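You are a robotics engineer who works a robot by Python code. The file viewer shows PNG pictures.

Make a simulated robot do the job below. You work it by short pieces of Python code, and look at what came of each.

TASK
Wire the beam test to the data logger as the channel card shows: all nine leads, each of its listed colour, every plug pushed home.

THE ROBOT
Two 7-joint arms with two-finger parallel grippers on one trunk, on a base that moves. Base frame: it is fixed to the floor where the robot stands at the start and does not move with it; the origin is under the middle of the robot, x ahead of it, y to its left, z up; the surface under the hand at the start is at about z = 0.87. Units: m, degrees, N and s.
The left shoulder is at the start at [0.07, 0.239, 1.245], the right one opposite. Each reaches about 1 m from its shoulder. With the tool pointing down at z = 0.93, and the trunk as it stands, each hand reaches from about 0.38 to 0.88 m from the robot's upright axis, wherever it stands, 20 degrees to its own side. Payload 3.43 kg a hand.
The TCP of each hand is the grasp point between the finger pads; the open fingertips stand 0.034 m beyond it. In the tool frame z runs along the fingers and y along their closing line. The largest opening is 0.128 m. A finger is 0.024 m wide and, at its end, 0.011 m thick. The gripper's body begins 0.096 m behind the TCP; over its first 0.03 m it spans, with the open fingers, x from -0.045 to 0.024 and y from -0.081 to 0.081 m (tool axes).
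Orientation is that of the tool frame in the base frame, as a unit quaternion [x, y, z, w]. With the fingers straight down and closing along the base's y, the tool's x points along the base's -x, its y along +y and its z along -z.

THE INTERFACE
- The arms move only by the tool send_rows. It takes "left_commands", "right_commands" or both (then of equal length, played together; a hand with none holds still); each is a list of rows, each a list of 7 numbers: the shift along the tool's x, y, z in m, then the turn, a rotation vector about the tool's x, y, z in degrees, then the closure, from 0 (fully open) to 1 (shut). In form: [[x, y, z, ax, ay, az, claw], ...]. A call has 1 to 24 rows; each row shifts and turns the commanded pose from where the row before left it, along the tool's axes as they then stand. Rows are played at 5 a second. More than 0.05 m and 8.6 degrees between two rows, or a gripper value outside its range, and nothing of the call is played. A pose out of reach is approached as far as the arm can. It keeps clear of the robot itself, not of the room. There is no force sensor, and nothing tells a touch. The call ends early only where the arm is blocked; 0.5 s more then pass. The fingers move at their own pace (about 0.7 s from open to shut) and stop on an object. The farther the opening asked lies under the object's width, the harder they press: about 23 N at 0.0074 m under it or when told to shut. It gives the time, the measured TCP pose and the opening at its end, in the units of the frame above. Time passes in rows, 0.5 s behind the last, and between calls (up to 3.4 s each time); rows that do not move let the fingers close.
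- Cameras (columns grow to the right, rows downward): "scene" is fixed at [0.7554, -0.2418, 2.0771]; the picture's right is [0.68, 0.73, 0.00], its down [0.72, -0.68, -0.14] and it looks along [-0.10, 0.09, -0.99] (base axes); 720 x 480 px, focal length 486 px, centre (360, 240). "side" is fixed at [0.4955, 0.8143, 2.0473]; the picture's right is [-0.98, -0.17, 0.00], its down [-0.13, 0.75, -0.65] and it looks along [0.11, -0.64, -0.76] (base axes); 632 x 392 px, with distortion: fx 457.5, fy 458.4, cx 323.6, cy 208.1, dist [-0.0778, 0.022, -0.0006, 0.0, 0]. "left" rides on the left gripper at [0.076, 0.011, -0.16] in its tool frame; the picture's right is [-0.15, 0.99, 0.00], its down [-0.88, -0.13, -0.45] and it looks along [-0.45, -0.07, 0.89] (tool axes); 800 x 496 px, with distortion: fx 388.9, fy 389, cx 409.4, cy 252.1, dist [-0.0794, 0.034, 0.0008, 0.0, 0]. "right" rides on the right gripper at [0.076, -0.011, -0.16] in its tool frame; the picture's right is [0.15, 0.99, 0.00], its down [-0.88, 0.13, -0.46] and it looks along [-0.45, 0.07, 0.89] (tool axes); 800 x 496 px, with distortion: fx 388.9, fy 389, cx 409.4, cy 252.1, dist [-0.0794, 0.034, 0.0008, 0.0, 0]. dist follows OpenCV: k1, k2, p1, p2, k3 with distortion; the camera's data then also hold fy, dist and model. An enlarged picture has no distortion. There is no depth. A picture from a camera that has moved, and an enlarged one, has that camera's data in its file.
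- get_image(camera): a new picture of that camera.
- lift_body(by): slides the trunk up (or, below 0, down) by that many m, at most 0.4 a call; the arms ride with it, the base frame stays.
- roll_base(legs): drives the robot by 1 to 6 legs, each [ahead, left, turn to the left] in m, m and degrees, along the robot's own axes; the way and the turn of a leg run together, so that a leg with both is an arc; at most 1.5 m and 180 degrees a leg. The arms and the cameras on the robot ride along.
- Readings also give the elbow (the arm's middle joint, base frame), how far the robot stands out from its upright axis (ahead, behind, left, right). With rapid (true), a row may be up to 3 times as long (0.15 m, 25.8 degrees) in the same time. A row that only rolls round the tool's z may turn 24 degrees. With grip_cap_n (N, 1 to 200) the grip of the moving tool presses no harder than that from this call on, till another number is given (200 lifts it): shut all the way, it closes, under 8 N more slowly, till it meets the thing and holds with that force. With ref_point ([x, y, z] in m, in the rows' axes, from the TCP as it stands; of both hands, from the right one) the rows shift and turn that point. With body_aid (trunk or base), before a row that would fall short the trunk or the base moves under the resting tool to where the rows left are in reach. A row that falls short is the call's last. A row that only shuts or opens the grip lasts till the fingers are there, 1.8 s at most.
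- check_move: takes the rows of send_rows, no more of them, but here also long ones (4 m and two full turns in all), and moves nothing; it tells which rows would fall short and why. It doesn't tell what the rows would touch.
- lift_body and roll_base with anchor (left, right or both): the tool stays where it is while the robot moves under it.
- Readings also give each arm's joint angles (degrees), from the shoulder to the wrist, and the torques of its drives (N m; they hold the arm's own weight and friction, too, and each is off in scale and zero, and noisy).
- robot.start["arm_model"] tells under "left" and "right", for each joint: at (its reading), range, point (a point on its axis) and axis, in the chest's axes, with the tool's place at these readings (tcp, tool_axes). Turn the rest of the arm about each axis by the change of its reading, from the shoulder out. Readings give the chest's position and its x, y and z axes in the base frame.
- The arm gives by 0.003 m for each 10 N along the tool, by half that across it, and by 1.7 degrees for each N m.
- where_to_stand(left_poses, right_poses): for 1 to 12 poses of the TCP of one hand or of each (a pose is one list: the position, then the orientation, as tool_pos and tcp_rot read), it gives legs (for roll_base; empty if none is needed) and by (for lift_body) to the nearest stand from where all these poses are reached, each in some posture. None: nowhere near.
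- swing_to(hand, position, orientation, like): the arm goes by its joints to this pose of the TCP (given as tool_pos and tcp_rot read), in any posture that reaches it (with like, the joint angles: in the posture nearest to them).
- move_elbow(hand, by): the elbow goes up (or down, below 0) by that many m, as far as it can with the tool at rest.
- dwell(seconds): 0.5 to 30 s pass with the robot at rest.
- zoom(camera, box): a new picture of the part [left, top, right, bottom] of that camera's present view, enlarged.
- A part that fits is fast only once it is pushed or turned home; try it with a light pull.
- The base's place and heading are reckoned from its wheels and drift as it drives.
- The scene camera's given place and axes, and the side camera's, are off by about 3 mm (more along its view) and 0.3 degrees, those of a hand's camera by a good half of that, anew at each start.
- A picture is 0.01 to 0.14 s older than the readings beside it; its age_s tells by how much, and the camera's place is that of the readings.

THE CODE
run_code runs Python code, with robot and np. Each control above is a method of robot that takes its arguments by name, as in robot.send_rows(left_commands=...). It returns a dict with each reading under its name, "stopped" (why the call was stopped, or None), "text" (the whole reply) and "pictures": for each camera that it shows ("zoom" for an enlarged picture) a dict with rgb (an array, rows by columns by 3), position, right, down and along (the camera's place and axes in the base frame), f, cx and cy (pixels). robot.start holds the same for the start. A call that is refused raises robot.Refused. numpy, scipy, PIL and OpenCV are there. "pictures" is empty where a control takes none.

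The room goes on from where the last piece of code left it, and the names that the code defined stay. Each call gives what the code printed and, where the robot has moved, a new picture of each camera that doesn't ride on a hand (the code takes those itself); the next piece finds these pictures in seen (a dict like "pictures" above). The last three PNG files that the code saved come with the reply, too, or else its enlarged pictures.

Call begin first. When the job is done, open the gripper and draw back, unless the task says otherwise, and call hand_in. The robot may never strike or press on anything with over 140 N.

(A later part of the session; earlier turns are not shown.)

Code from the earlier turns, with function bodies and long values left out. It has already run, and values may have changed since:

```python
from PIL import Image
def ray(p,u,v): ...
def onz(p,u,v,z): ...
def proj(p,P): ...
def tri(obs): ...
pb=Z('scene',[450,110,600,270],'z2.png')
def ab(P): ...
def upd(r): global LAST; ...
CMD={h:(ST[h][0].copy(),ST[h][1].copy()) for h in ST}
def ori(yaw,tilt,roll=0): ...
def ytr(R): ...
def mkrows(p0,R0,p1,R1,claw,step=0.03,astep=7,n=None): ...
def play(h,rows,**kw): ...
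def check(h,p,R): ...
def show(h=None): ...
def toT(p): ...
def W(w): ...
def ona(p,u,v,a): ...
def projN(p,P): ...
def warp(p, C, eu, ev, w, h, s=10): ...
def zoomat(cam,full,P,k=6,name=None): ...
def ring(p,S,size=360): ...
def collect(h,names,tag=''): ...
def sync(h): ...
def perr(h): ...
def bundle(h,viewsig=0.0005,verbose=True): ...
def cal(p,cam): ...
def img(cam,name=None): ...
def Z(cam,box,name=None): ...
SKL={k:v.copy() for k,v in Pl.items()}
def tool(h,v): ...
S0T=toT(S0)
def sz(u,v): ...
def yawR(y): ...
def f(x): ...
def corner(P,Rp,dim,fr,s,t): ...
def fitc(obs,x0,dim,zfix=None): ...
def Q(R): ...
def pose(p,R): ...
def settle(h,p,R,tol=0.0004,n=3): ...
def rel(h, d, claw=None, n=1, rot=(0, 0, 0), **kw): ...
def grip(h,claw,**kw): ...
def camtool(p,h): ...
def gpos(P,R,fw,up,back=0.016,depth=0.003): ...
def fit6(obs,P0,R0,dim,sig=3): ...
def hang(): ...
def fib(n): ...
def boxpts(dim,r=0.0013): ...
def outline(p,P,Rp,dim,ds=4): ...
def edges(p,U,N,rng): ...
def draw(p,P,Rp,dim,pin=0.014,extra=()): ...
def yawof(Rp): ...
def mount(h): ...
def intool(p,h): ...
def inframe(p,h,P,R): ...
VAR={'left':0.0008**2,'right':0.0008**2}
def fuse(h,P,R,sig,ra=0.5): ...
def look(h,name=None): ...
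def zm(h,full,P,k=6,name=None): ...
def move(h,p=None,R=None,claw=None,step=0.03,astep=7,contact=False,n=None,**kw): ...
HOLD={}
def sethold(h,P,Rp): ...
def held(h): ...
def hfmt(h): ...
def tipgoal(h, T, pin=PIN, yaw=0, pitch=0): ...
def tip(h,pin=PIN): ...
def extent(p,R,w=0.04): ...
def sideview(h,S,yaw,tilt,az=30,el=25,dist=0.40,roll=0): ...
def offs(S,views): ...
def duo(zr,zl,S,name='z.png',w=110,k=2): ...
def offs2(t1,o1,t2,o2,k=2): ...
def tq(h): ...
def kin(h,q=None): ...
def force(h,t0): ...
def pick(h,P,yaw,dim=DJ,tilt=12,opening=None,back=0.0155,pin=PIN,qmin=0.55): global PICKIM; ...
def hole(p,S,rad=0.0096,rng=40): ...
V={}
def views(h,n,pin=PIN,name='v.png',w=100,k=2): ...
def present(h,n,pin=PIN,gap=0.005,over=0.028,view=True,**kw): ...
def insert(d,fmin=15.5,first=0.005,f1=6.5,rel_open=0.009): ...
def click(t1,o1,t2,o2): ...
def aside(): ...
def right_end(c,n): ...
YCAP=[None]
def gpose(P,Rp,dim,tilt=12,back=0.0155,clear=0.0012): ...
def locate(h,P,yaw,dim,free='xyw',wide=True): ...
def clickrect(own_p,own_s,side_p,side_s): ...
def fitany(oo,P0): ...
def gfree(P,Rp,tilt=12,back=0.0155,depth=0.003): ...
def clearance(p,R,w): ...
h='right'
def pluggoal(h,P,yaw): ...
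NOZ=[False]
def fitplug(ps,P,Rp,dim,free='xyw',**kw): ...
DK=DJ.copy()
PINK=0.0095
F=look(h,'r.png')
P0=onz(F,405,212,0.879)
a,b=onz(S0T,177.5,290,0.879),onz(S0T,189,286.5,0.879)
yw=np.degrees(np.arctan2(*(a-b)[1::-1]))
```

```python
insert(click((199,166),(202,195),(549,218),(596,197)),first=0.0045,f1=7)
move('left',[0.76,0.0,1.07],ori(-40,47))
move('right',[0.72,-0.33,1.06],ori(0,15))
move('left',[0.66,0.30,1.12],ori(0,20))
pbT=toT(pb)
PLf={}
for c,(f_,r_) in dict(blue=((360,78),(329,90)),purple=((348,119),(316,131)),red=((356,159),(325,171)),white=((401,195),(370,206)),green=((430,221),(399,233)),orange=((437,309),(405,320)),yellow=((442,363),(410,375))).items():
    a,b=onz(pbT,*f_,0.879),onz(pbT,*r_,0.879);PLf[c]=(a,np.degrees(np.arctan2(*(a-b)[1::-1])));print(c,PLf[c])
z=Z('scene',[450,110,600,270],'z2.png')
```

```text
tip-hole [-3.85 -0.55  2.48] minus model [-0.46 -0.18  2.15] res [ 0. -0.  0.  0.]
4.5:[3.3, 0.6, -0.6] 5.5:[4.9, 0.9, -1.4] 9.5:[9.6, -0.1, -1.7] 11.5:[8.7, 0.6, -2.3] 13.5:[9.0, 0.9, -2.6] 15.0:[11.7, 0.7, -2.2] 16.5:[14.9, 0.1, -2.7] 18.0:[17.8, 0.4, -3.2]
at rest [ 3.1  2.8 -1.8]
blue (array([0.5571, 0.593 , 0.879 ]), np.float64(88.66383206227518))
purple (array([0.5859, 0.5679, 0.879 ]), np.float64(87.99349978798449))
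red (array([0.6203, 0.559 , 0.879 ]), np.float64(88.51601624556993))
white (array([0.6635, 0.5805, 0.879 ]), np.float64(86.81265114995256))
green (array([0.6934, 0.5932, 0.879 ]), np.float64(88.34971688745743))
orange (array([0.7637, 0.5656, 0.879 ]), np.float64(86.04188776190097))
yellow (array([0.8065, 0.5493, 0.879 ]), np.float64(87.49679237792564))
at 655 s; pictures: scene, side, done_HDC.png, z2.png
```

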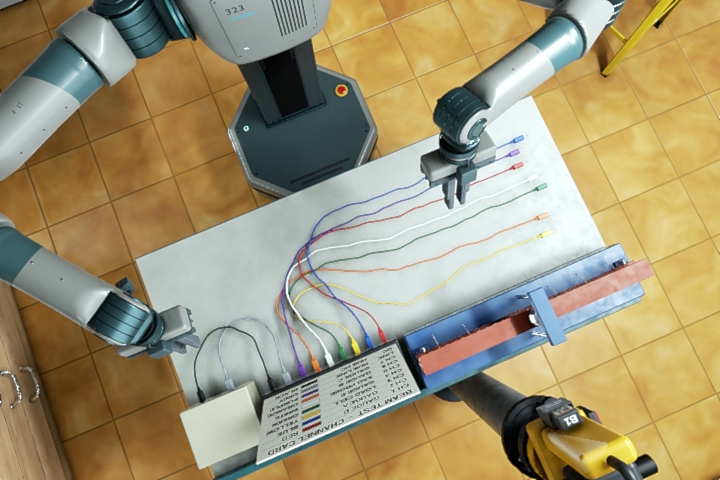

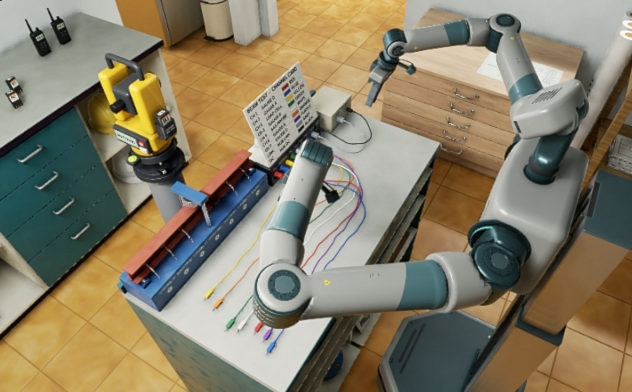

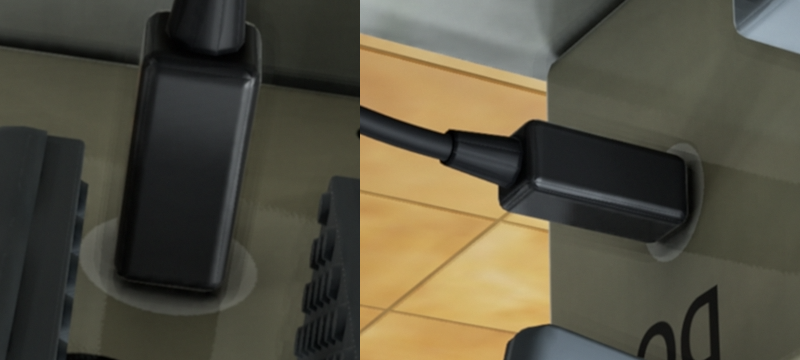

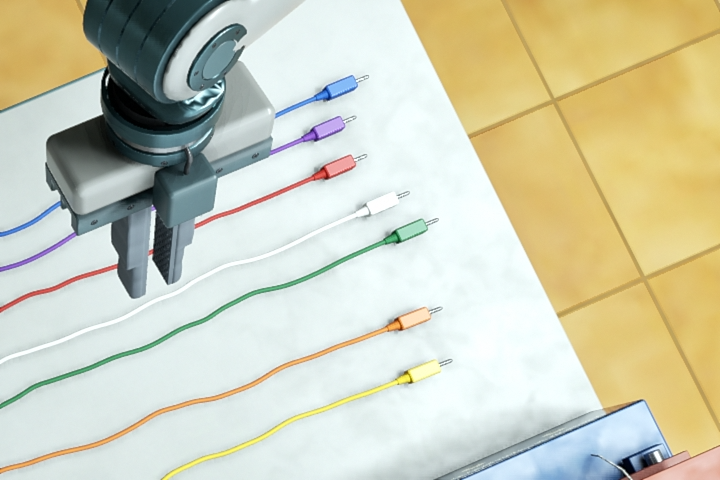

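```python
for c,(f_,r_) in dict(blue=((355,80),(325,92)),purple=((343,121),(311,133)),red=((354,160),(323,172)),white=((396,198),(365,209)),green=((426,223),(395,235)),orange=((429,313),(397,324)),yellow=((440,365),(408,377))).items():
    a,b=onz(z,*f_,0.879),onz(z,*r_,0.879);PLf[c]=(a,np.degrees(np.arctan2(*(a-b)[1::-1])))
TL=16
def left_end(c,n,opening=0.0215):
    P,yw=PLf[c];P=P+[0.0,0.002,0];S=SKL[n]
    move('left',[min(P[0],0.78),0.48,1.01],ori(60,TL))
    pick('left',P,yw+1.5,tilt=TL,opening=opening)
    Image.fromarray(PICKIM).save('pick.png')
    move('left',[min(P[0]+0.05,0.80),max(0.50,S[1]-0.02),0.98],ori(45,TL),step=0.012,astep=5)
    move('left',[0.815,max(0.45,S[1]),0.985],ori(0,TL),step=0.012,astep=5)
    present('left',n,over=0.032)
move('right',[0.76,-0.05,1.06],ori(40,47),claw=W(0.015))
left_end('yellow','LC',0.026);show()
```

```text
seen [0.8059 0.5465 0.877 ] 88.7 0.86
dz -1.8 -0.9 hold [-15.24   0.14  38.11] mm, pitch 16.06, yaw -0.08 0.83
width 0.0109
model tip-hole [-5.09 -0.23 -0.93] marks [182. 114.] [657. 173.] hole shift [0.  0.1 0.8]
left [0.8468 0.3765 0.9496] [-0.17 16.24 -0.  ] cmd [0.8458 0.3761 0.9499] [-0.11 16.16  0.01] w 0.0109 q [83.9, 37.5, -90.7, 77.2, -104.8, 72.2, -138.0] elb [0.4973 0.5642 1.2142]
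right [0.843  0.1972 1.0257] [39.81 47.04  0.01] cmd [0.842  0.197  1.0265] [39.78 47.12  0.02] w 0.015 q [92.2, 13.0, -103.2, 84.4, -122.4, 40.4, -129.1] elb [ 0.567  -0.215   1.2605]
at 678 s; pictures: scene, side, pick.png, v.png
```

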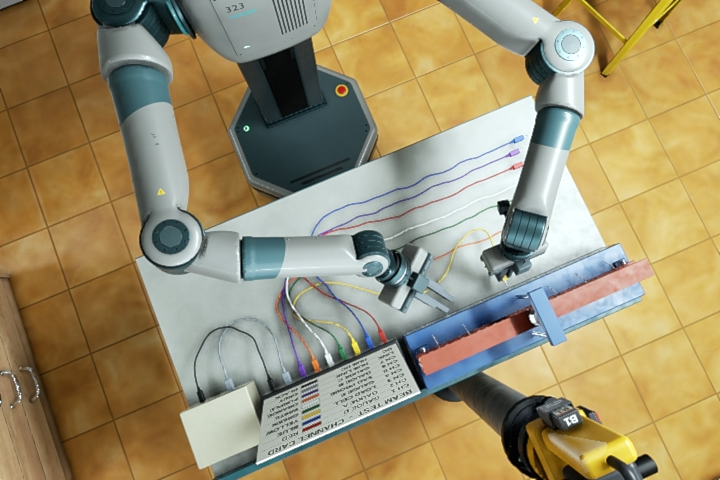

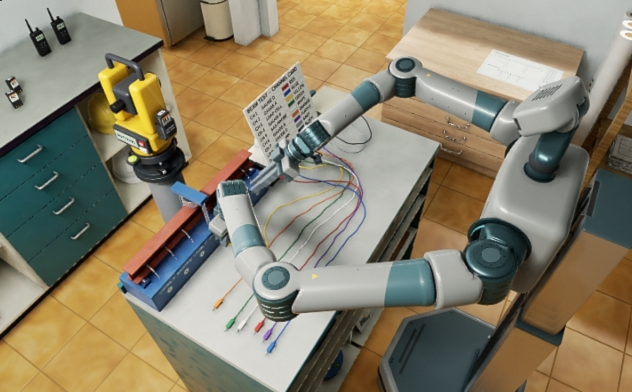

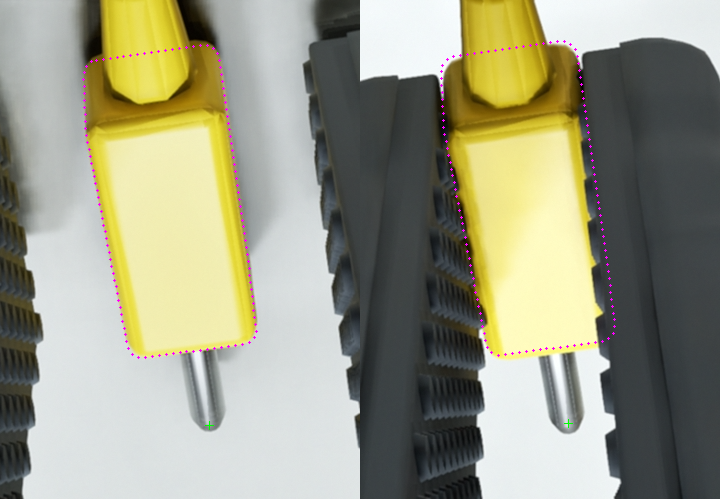

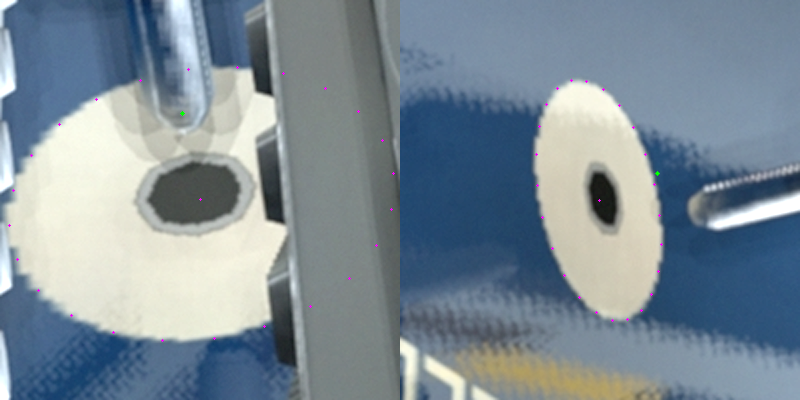

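```python
insert(click((182,127),(195,195),(690,210),(603,198)))
```

```text
tip-hole [-7.46  0.1   2.9 ] minus model [-2.37  0.33  3.82] res [-0.  -0.2 -0.2  0.3]
5.0:[2.3, -0.5, -1.6] 10.0:[3.6, -0.9, -0.4] 14.0:[8.7, -0.9, -2.4] 16.0:[11.0, -0.6, -3.0] 18.0:[8.2, -1.6, -2.0] 19.5:[9.6, -0.1, -0.3] 21.0:[13.5, -0.6, -3.5] 22.5:[16.6, -0.3, -1.8]
at rest [ 2.1 -1.2  0.4]
at 689 s; pictures: scene, side, done_LC.png
```

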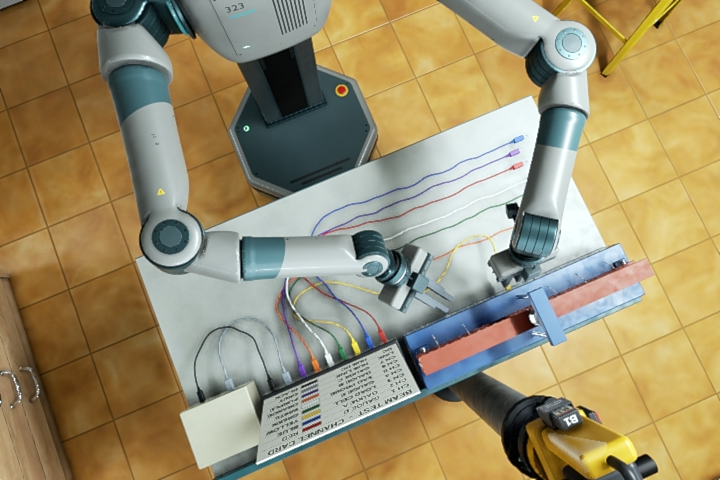

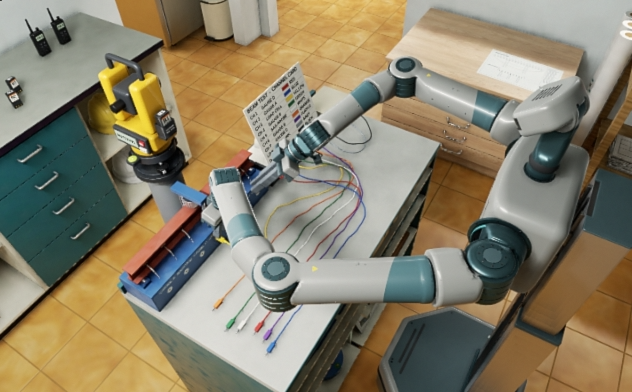

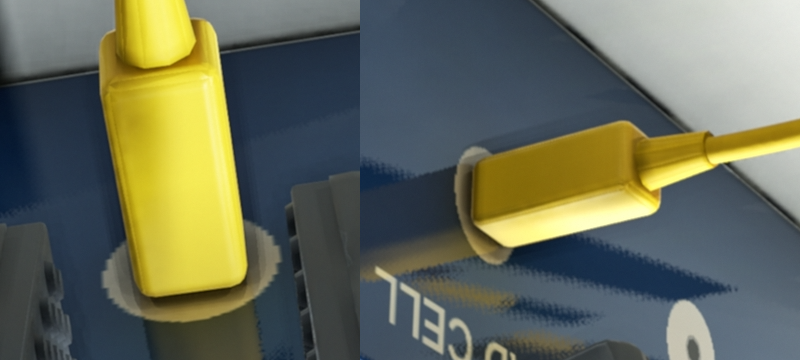

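```python
def raside(): move('right',[0.77,-0.08,1.05],ori(40,47))
move('left',CMD['left'][0]+[-0.04,0.01,0.02])
left_end('orange','GB',0.026)
```

```text
seen [0.7632 0.5578 0.877 ] 87.9 0.84
dz -1.1 -1.2 hold [-15.96   0.79  38.68] mm, pitch 16.11, yaw 0.58 0.84
width 0.0111
model tip-hole [-5.15 -0.3  -0.58] marks [181. 119.] [658. 176.] hole shift [0.  0.1 0.4]
at 709 s; pictures: scene, side, pick.png, v.png
```

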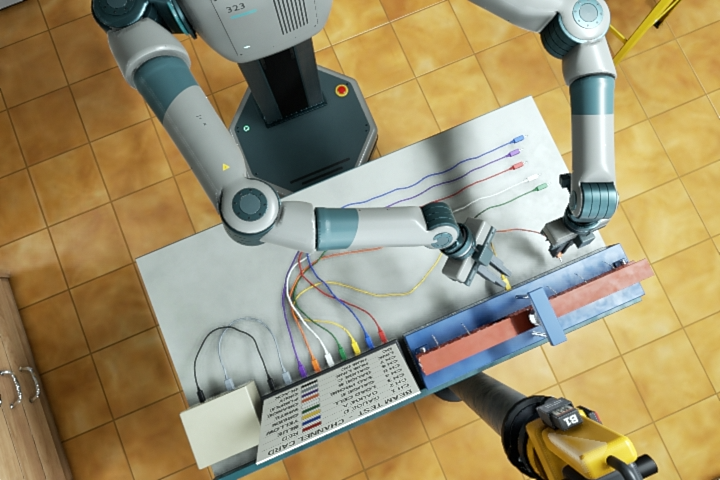

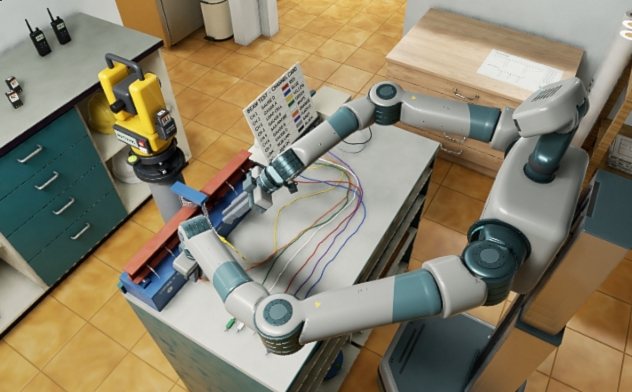

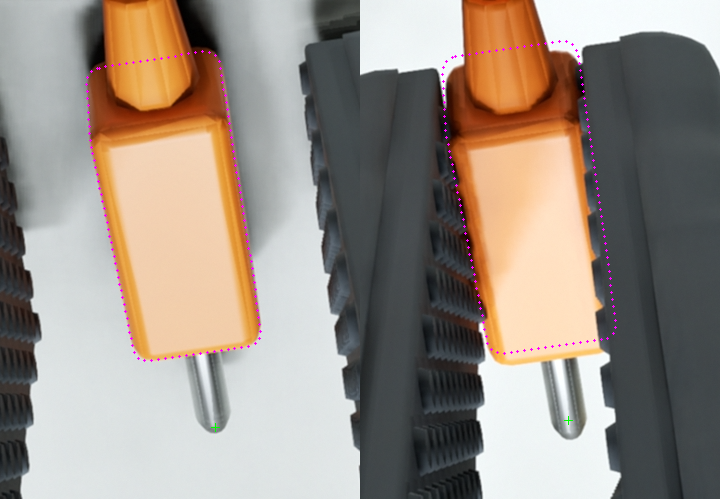

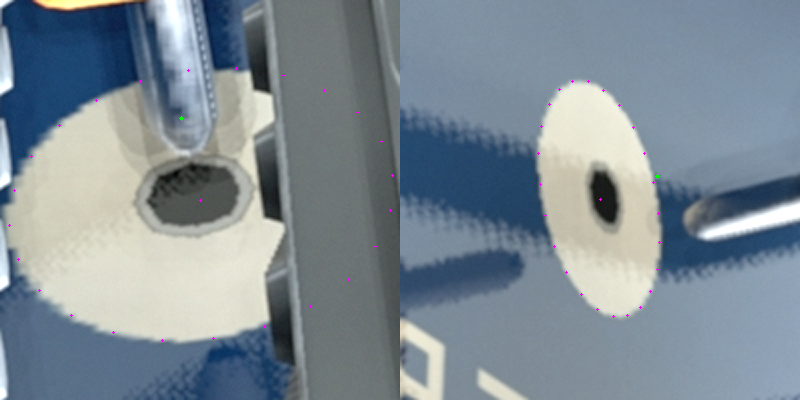

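```python
p,H,org,_=V['side']
for pt in (0,3):
    u=projN(p,H+np.array([-0.017,0,0.0035-0.01*np.tan(np.radians(pt))]))-projN(p,H+np.array([-0.007,0,0.0035]));print(pt,u[1]/u[0])
insert(click((189,147),(194,196),(686,222),(604,196)),fmin=16.5)
raside()
move('left',CMD['left'][0]+[-0.04,0.0,0.02])
left_end('green','GE')
```

```text
0 -0.24052449638707335
3 -0.29233728565470923
tip-hole [-7.03  0.35  3.84] minus model [-1.88  0.65  4.42] res [-0.  -0.1 -0.1  0.1]
5.0:[2.5, -0.5, 1.0] 10.0:[3.3, -0.7, 0.6] 14.0:[7.6, -0.1, 0.5] 16.0:[9.0, -0.5, 0.2] 18.0:[9.8, -0.0, -1.1] 19.5:[12.4, 0.3, -1.2] 21.0:[14.3, -0.1, -1.2] 22.5:[19.3, 0.8, -2.4]
at rest [ 2.9 -1.6  0.9]
seen [0.6931 0.5882 0.877 ] 89.8 0.83
dz -2.7 -0.1 hold [-15.48   0.79  37.99] mm, pitch 16.25, yaw 0.16 0.82
width 0.0111
model tip-hole [-4.76  1.67 -0.87] marks [221. 115.] [666. 185.] hole shift [ 0.  -1.1  1. ]
at 747 s; pictures: scene, side, done_GB.png, pick.png, v.png
```

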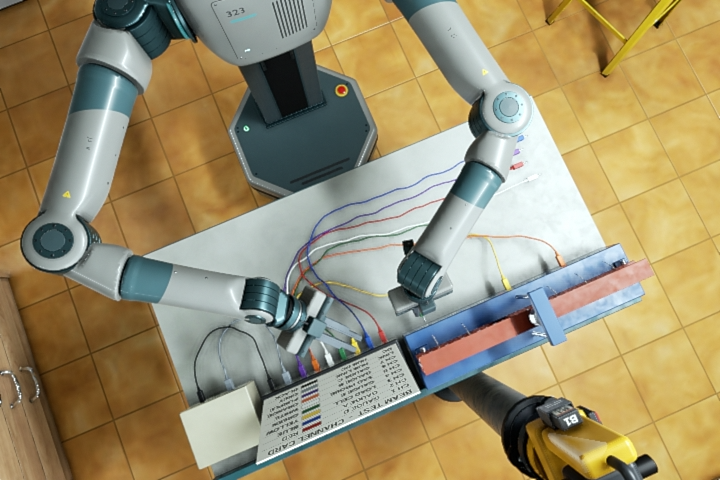

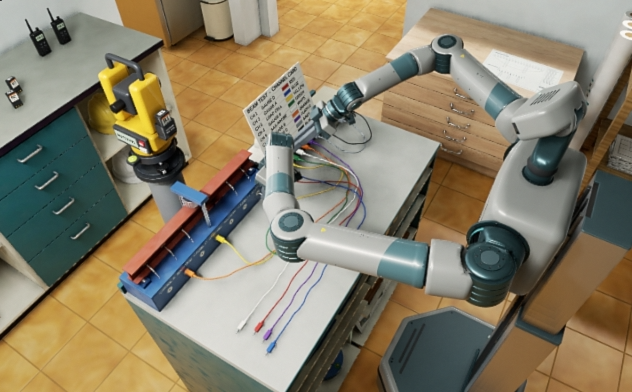

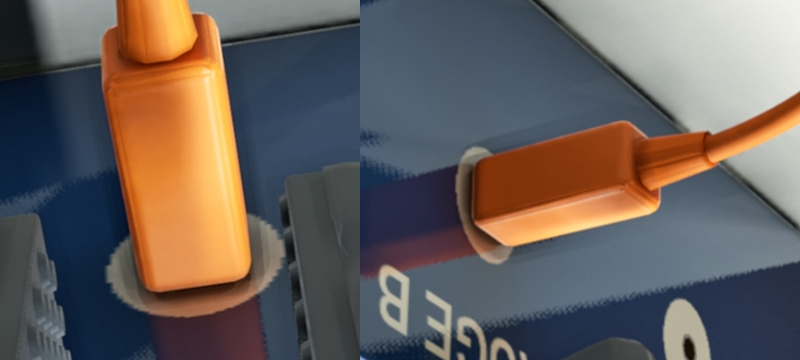

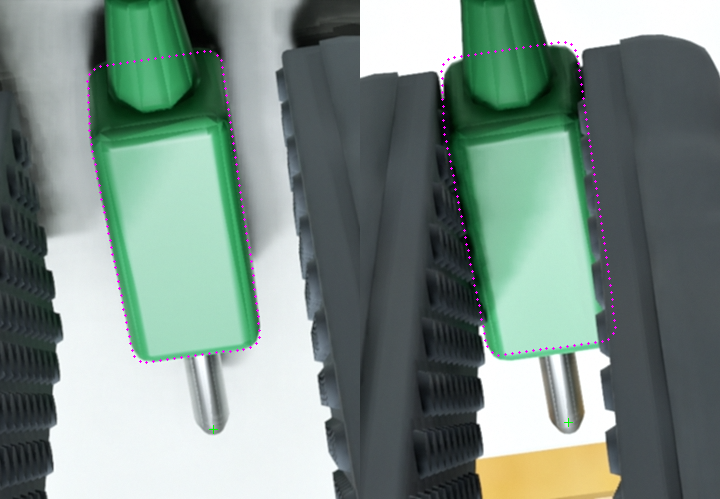

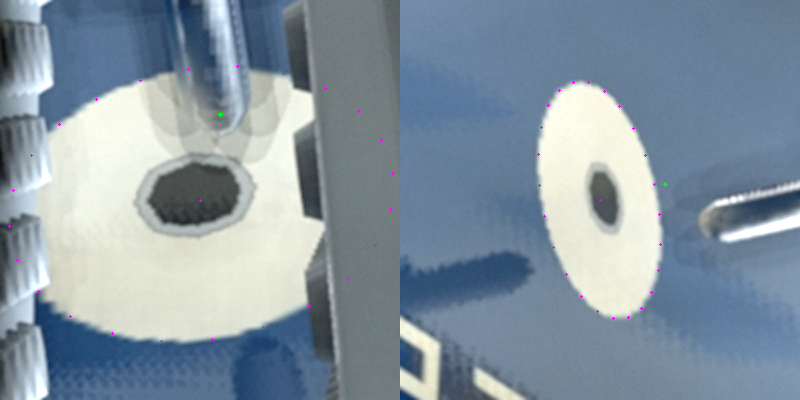

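```python
insert(click((222,129),(195,195),(701,223),(604,197)),fmin=16.5)
raside()
move('left',CMD['left'][0]+[-0.04,0.0,0.03])
move('left',[0.70,0.25,1.05],ori(10,TL))
z=Z('scene',[450,110,600,270],'z2.png')
```

```text
tip-hole [-7.37  2.04  3.28] minus model [-2.61  0.37  4.15] res [-0.  -0.3 -0.3  0.4]
5.0:[1.6, -0.8, 0.6] 10.0:[3.1, -1.1, 0.4] 14.0:[8.7, -2.5, -2.4] 16.0:[7.8, -2.7, -2.0] 18.0:[8.5, -2.7, -1.0] 19.5:[10.7, -1.9, -1.0] 21.0:[14.9, -3.1, -2.0] 22.5:[18.0, -2.9, -1.8]
at rest [ 3.3 -1.5 -0. ]
at 762 s; pictures: scene, side, done_GE.png, z2.png
```

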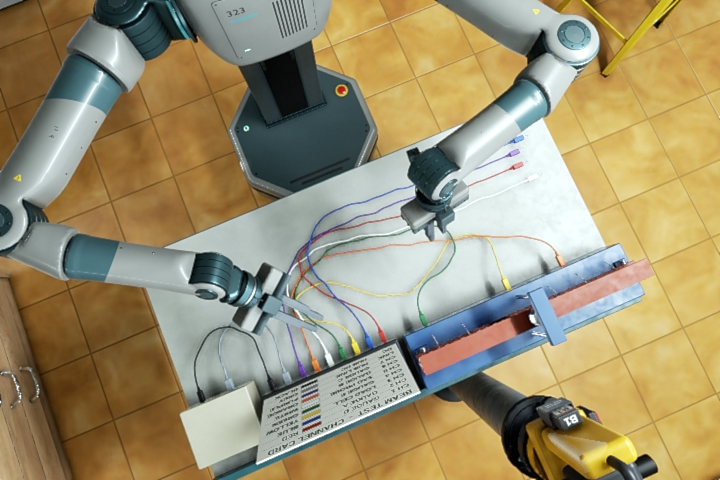

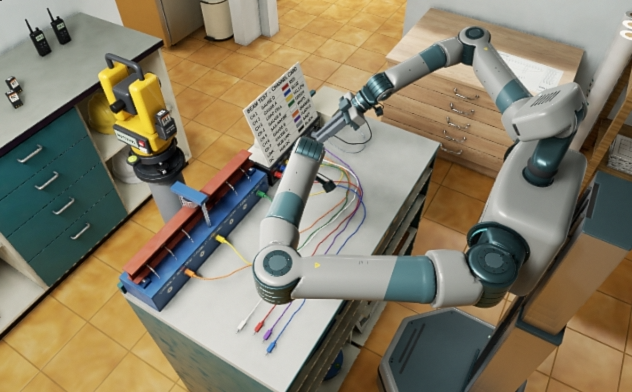

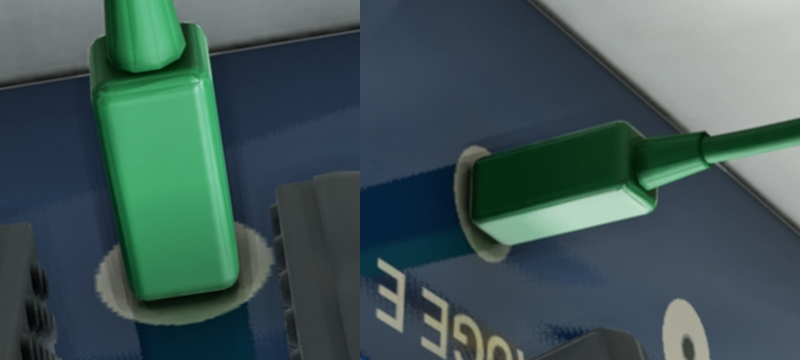

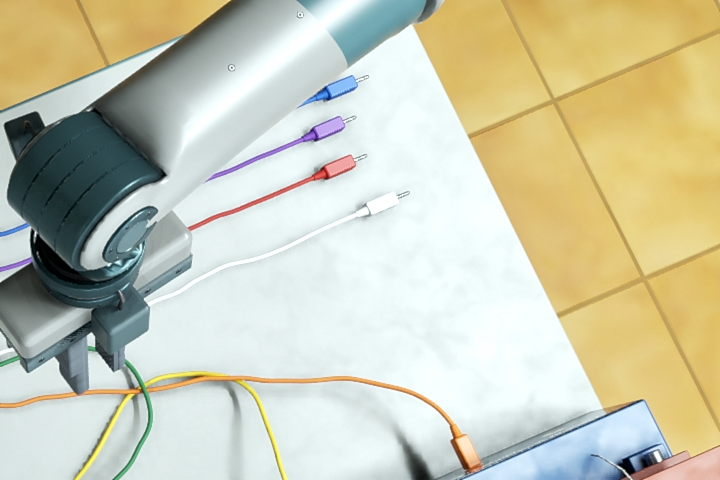

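```python
left_end('white','SP',0.025)
```

```text
seen [0.6628 0.569  0.877 ] 90.6 0.63
dz 0.1 0.3 hold [-14.91  -0.01  36.97] mm, pitch 15.70, yaw 0.25 0.67
width 0.0112
model tip-hole [-4.72  0.48 -0.93] marks [196. 116.] [657. 178.] hole shift [ 0.  -0.5  0.8]
at 785 s; pictures: scene, side, pick.png, v.png
```

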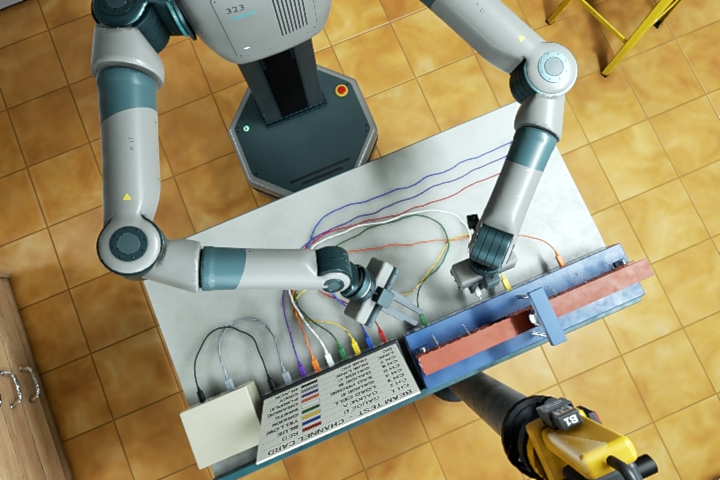

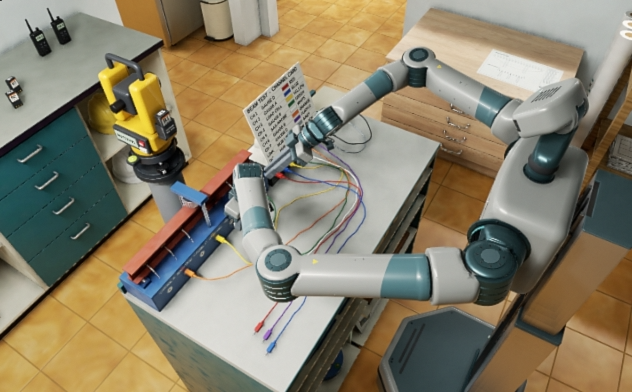

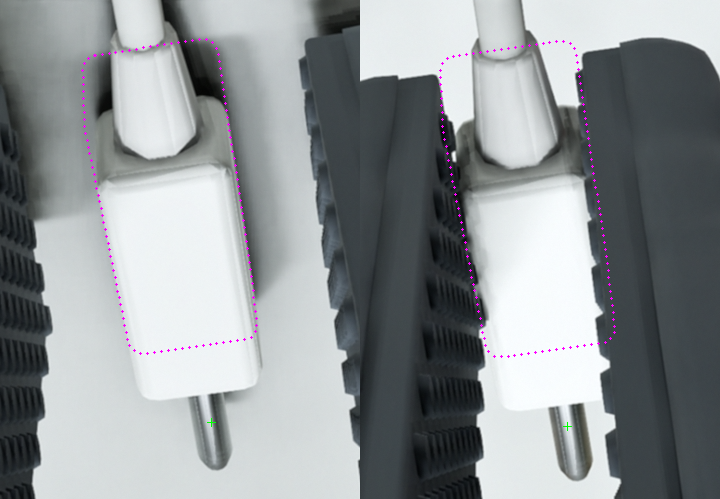

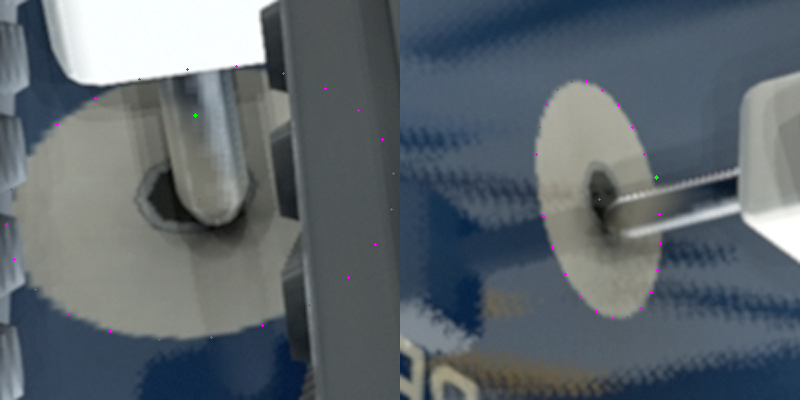

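```python
t,Rh=HOLD['left'];HOLD['left']=(t+Rh[:,0]*0.0045+Rh[:,2]*0.003,Rh)
move('left',CMD['left'][0]+[-0.0045,0,0],step=0.002)
move('left',CMD['left'][0]+[0,-0.0006,-0.002],step=0.002)
views('left','SP')
```

```text
model tip-hole [-4.67 -0.71 -0.32] marks [173. 131.] [648. 180.] hole shift [0.  0.4 1.1]
at 787 s; pictures: scene, side, v.png
```

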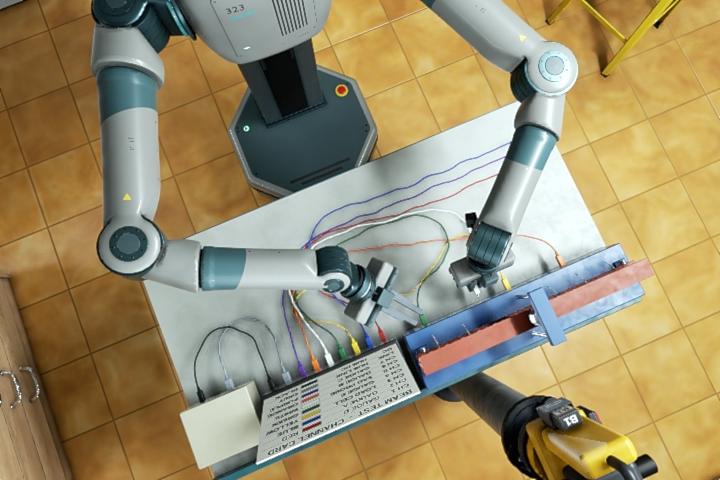

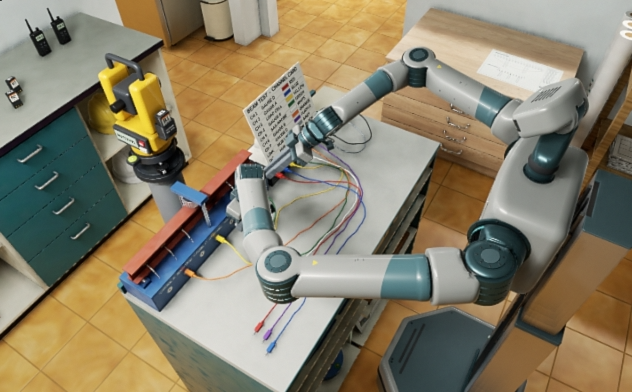

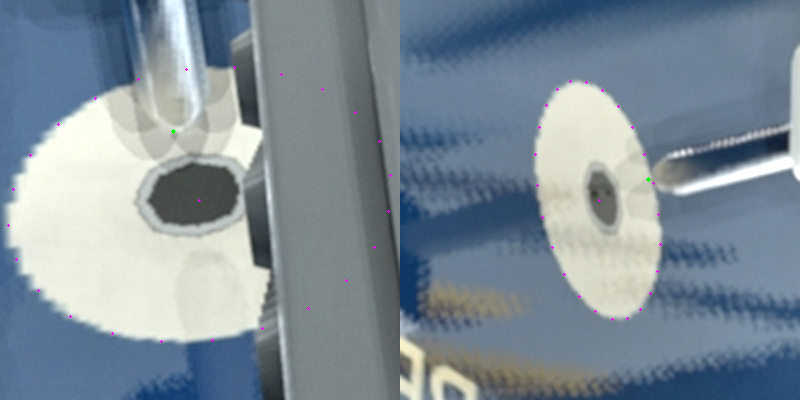

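```python
insert(click((174,127),(194,196),(655,178),(603,198)),fmin=16.5)
raside()
move('left',CMD['left'][0]+[-0.04,0.0,0.03])
left_end('red','GD')
```

```text
tip-hole [-4.69 -0.42 -0.29] minus model [-0.02  0.29  0.03] res [-0.  -0.4 -0.4  0.5]
5.0:[1.3, -0.5, 0.1] 10.0:[3.4, -0.6, -0.6] 14.0:[9.5, -0.1, -2.6] 16.0:[8.6, -0.4, -3.0] 18.0:[8.3, -0.6, -1.1] 19.5:[9.3, -0.5, -2.6] 21.0:[12.9, -0.8, -2.6] 22.5:[16.5, -1.9, -3.1] 24.0:[19.9, -1.8, -3.4]
at rest [-0.6  0.4  0.8]
seen [0.6203 0.556  0.877 ] 90.0 0.76
dz -0.7 -2.0 hold [-17.07   0.84  39.24] mm, pitch 15.94, yaw 0.69 0.78
width 0.0113
model tip-hole [-4.81  0.62 -1.58] marks [198. 108.] [659. 171.] hole shift [ 0.  -0.7  1.5]
at 825 s; pictures: scene, side, done_SP.png, pick.png, v.png
```

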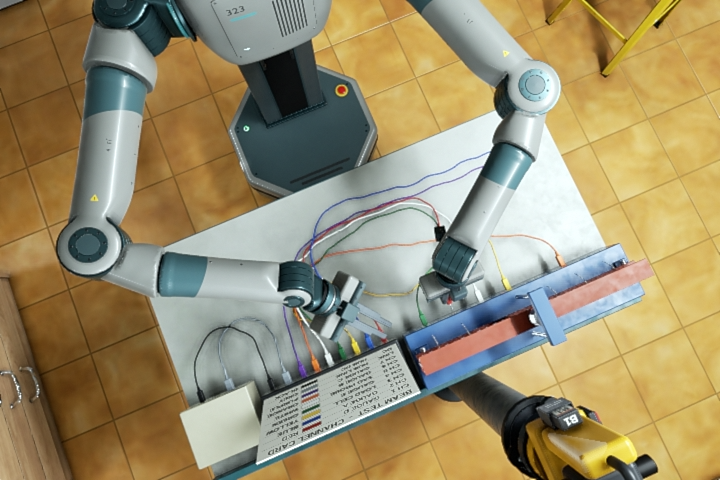

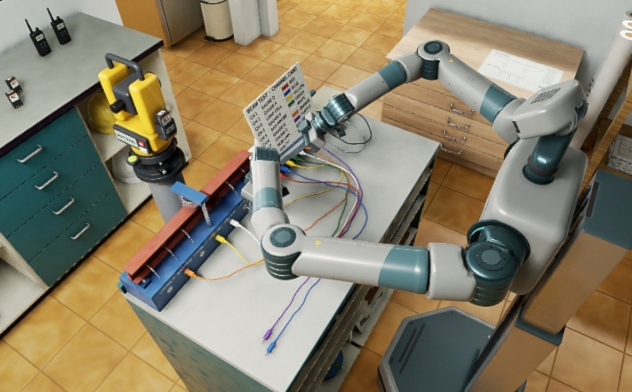

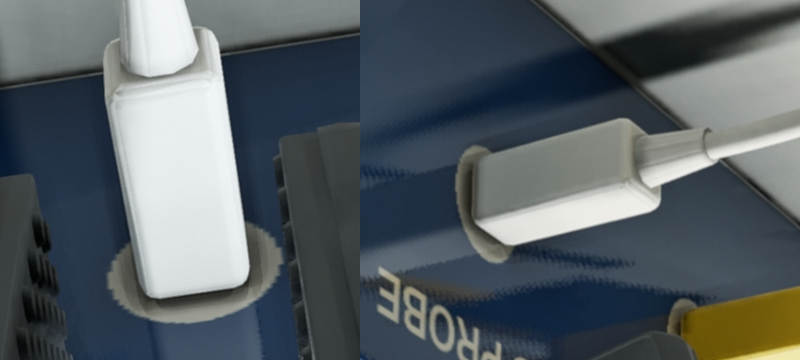

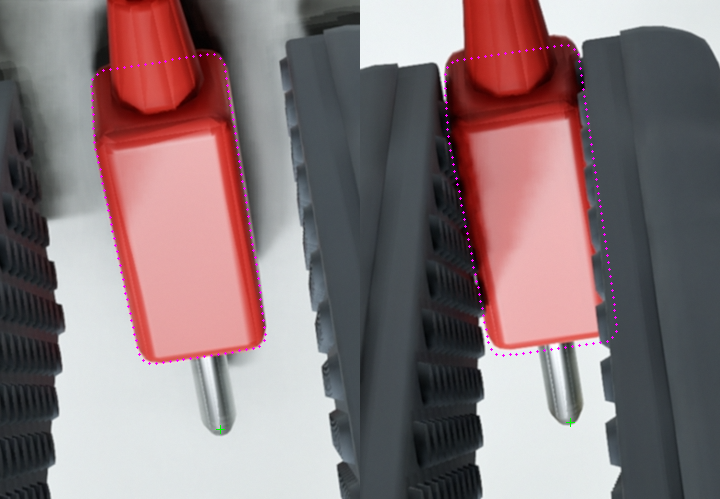

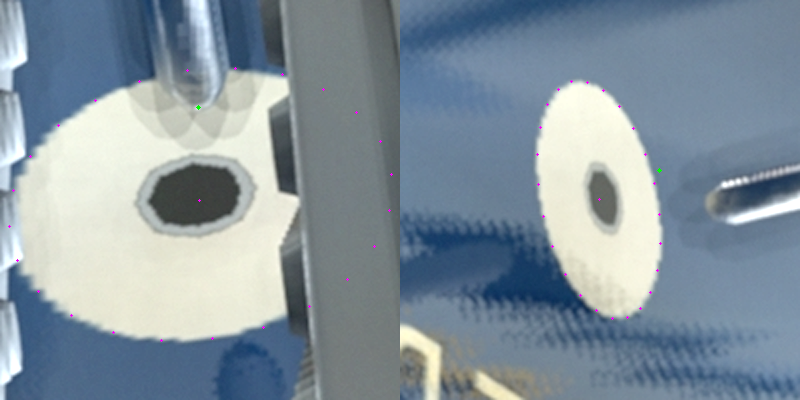

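```python
insert(click((197,103),(196,196),(707,206),(604,198)),fmin=16.5)
move('right',CMD['right'][0]+[-0.04,-0.02,0.01])
move('left',CMD['left'][0]+[-0.04,0.0,0.03])
left_end('purple','GC')
```

```text
tip-hole [-8.5   0.94  2.41] minus model [-3.69  0.32  3.98] res [ 0.   0.1  0.1 -0.1]
5.0:[1.6, -0.0, 0.9] 10.0:[2.3, -0.2, 0.5] 14.0:[7.8, -0.3, -0.2] 16.0:[10.2, -0.2, -1.4] 18.0:[8.0, 0.1, -0.2] 19.5:[9.8, 0.1, 0.3] 21.0:[13.0, 0.0, -0.5] 22.5:[15.7, -0.9, -2.4] 24.0:[20.3, -1.1, -3.6]
at rest [-3.4  1.6  1.8]
seen [0.5851 0.5621 0.877 ] 90.2 0.65
dz -0.4 -2.3 hold [-15.48  -0.29  38.68] mm, pitch 15.98, yaw 0.06 0.84
width 0.0108
model tip-hole [-4.78 -0.96  0.23] marks [171. 137.] [648. 185.] hole shift [ 0.   0.5 -0.2]
at 862 s; pictures: scene, side, done_GD.png, pick.png, v.png
```

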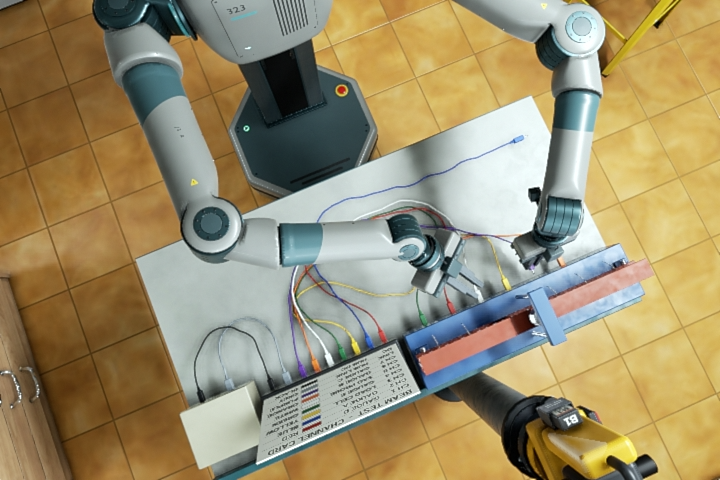

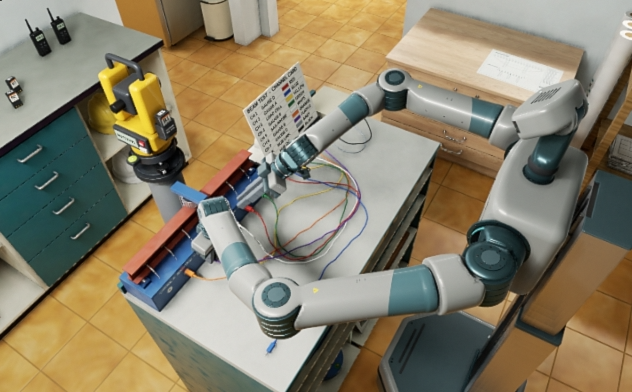

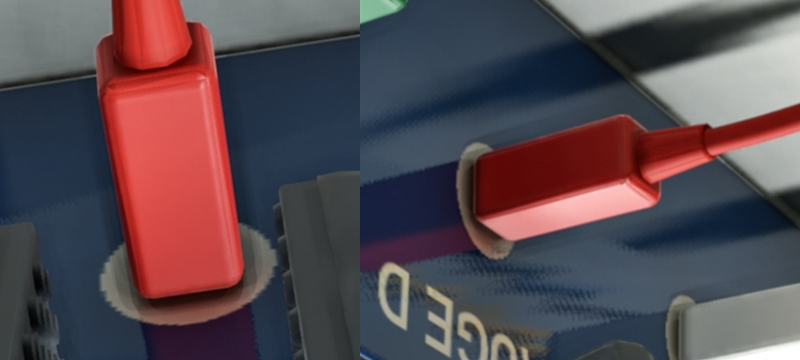

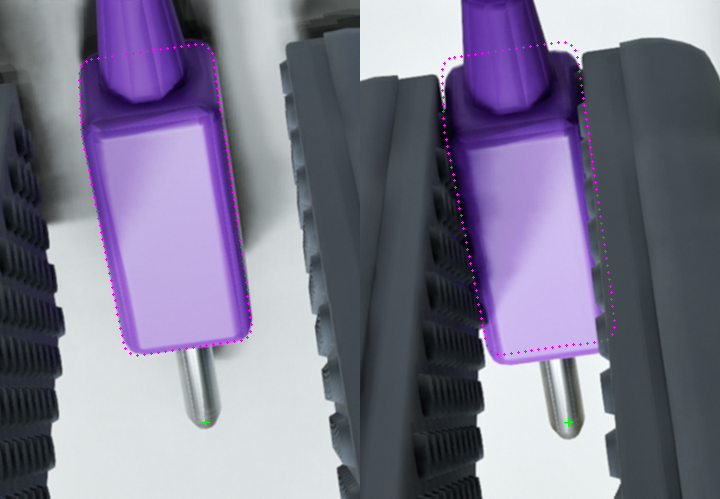

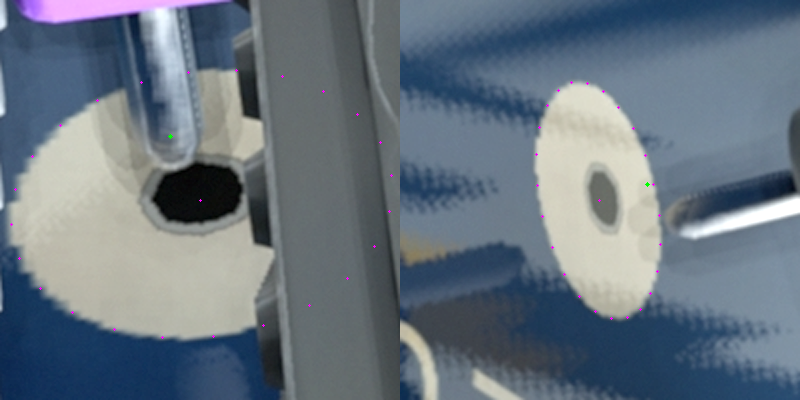

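```python
insert(click((174,163),(198,195),(671,220),(604,198)),fmin=16.5)
move('right',CMD['right'][0]+[-0.03,-0.08,0.02])
move('left',CMD['left'][0]+[-0.04,0.0,0.03])
left_end('blue','GA',0.026);show()
```

```text
tip-hole [-6.24 -0.72  3.94] minus model [-1.45  0.24  3.7 ] res [-0.1 -1.  -1.   1.1]
5.0:[2.3, -0.4, -0.5] 10.0:[3.7, 0.1, -1.5] 14.0:[7.9, 0.2, -2.4] 16.0:[10.0, 0.4, -1.2] 18.0:[7.5, 0.3, -0.4] 19.5:[11.3, 0.4, -3.1] 21.0:[13.6, -0.3, -1.8] 22.5:[16.7, 0.4, -3.2]
at rest [ 2.1 -0.2 -2.4]
seen [0.5568 0.588  0.877 ] 89.8 0.76
dz -0.3 -0.4 hold [-14.38   0.18  37.49] mm, pitch 15.94, yaw 0.08 0.78
width 0.011
model tip-hole [-4.64  0.62 -0.14] marks [200. 128.] [656. 188.] hole shift [ 0.  -0.1 -0.1]
left [0.8479 0.5929 0.9498] [ 0.35 15.61  0.17] cmd [0.8472 0.5923 0.9498] [ 0.23 15.74  0.1 ] w 0.011 q [84.1, 48.7, -89.6, 61.3, -95.5, 69.2, -166.2] elb [0.4461 0.6314 1.2165]
right [0.8399 0.4125 1.0274] [40.16 46.78  0.02] cmd [0.8398 0.4121 1.0273] [40.05 46.88  0.  ] w 0.015 q [90.0, -16.6, -101.2, 50.5, -112.7, 41.3, -138.0] elb [0.5415 0.0057 1.2396]
at 895 s; pictures: scene, side, done_GC.png, pick.png, v.png
```

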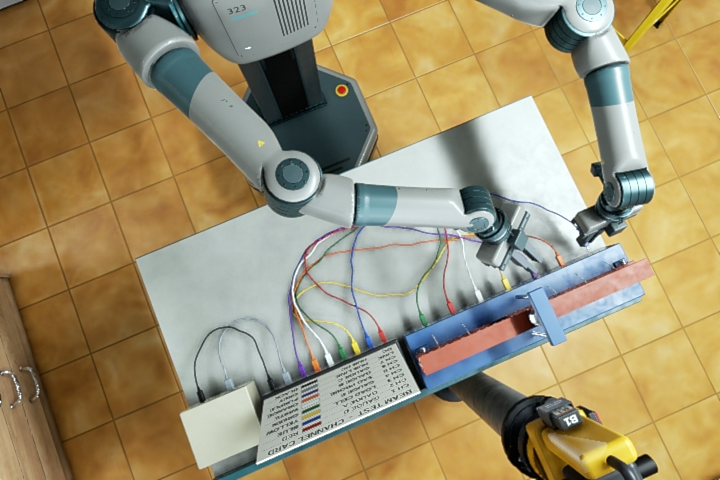

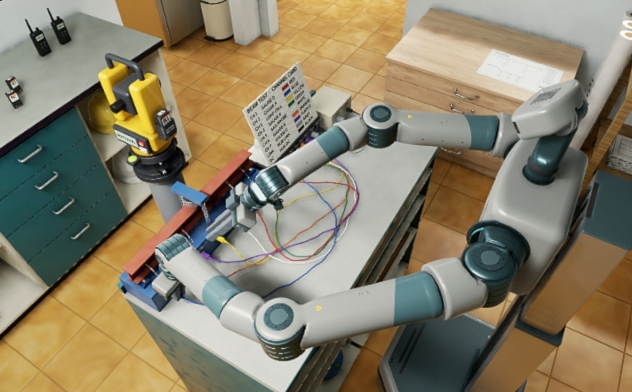

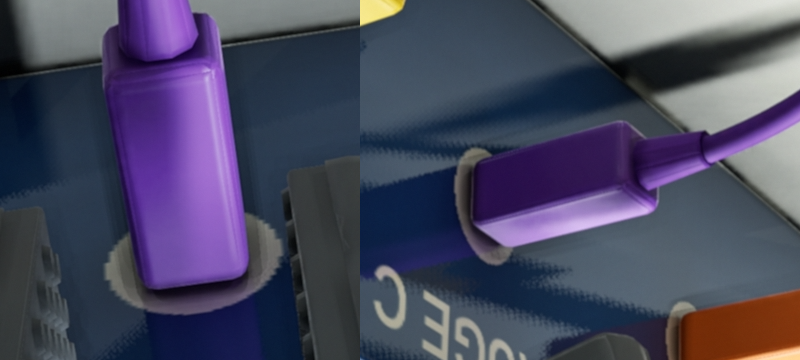

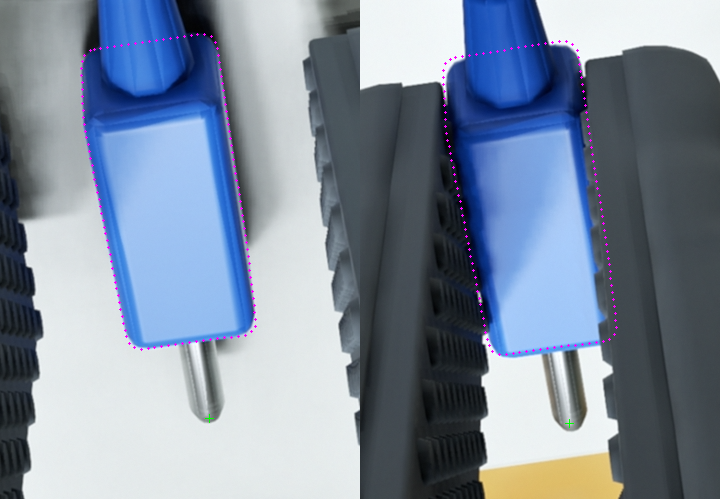

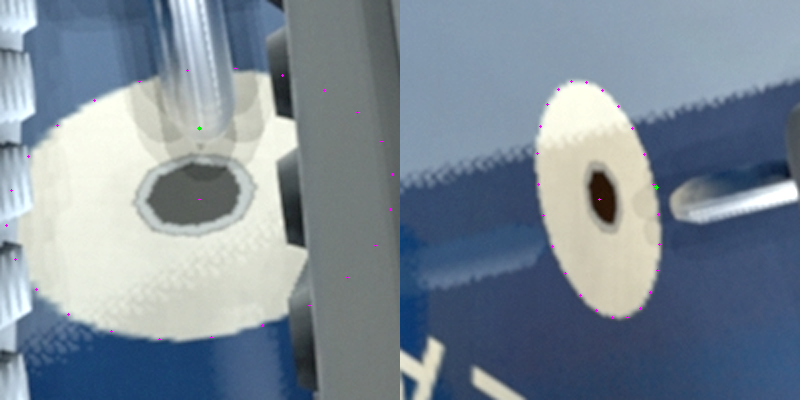

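```python
t=check('left',CMD['left'][0]+[0.031,0,-0.002],CMD['left'][1]);print(t)
assert 'every row' in t
insert(click((202,137),(195,196),(673,203),(603,197)),fmin=16.5);show('left')
```

```text
left hand would fall short: row 8 (row 8: joint 7 at its end (1 is at the shoulder); short by 0.003 m and 0.0 degrees; another posture of the arm reaches the last pose; with body_aid the robot looks for a place from which the rows are in reach)
Traceback (most recent call last):
  File "code92", line 3, in <module>
    assert 'every row' in t
           ^^^^^^^^^^^^^^^^
AssertionError
at 895 s; pictures: scene, side
```

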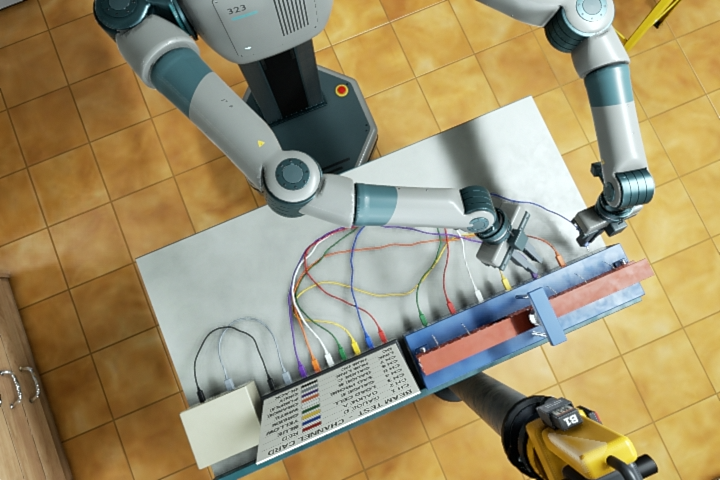

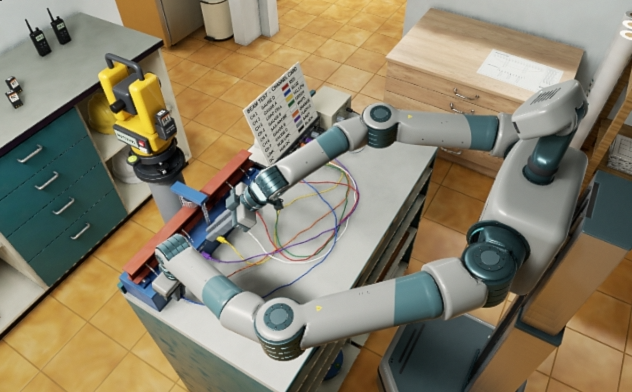

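```python
move('left',CMD['left'][0]+[-0.025,0,0],step=0.008)
r=upd(robot.roll_base(legs=[[0,0.05,0]],anchor='both'));print(r['stopped'],r['robot x, y, heading'])
sync('left');sync('right');VAR['left']=VAR['right']=0.0008**2;show()
F=look('left');zz=zm('left',F,SKL['GA'],5,'z1.png');print((hole(zz,SKL['GA'],rng=66)-SKL['GA'])*1000)
move('left',*tipgoal('left',SKL['GA']+[-0.010,0,-0.002]),step=0.004)
views('left','GA')
print(check('left',CMD['left'][0]+[0.04,0,-0.002],CMD['left'][1]))
```

```text
None [0.1159, 0.1102, -20.4]
left [0.8234 0.5914 0.9506] [ 0.36 15.59  0.28] cmd [0.8234 0.5914 0.9506] [ 0.36 15.59  0.28] w 0.011 q [84.2, 50.8, -90.2, 74.1, -99.2, 70.0, -154.8] elb [0.4333 0.6903 1.216 ]
right [0.8406 0.4104 1.0292] [40.11 47.06  0.13] cmd [0.8406 0.4104 1.0292] [40.11 47.06  0.13] w 0.015 q [91.3, -8.6, -102.2, 62.0, -116.3, 41.6, -132.6] elb [ 0.5564 -0.006   1.2502]
[ 0.  -0.5 -0.3]
model tip-hole [-9.45  0.99 -3.25] marks [193.  17.] [717. 138.] hole shift [ 0.  -0.9  0.6]
every row is in reach
at 900 s; pictures: scene, side, z1.png, v.png
```

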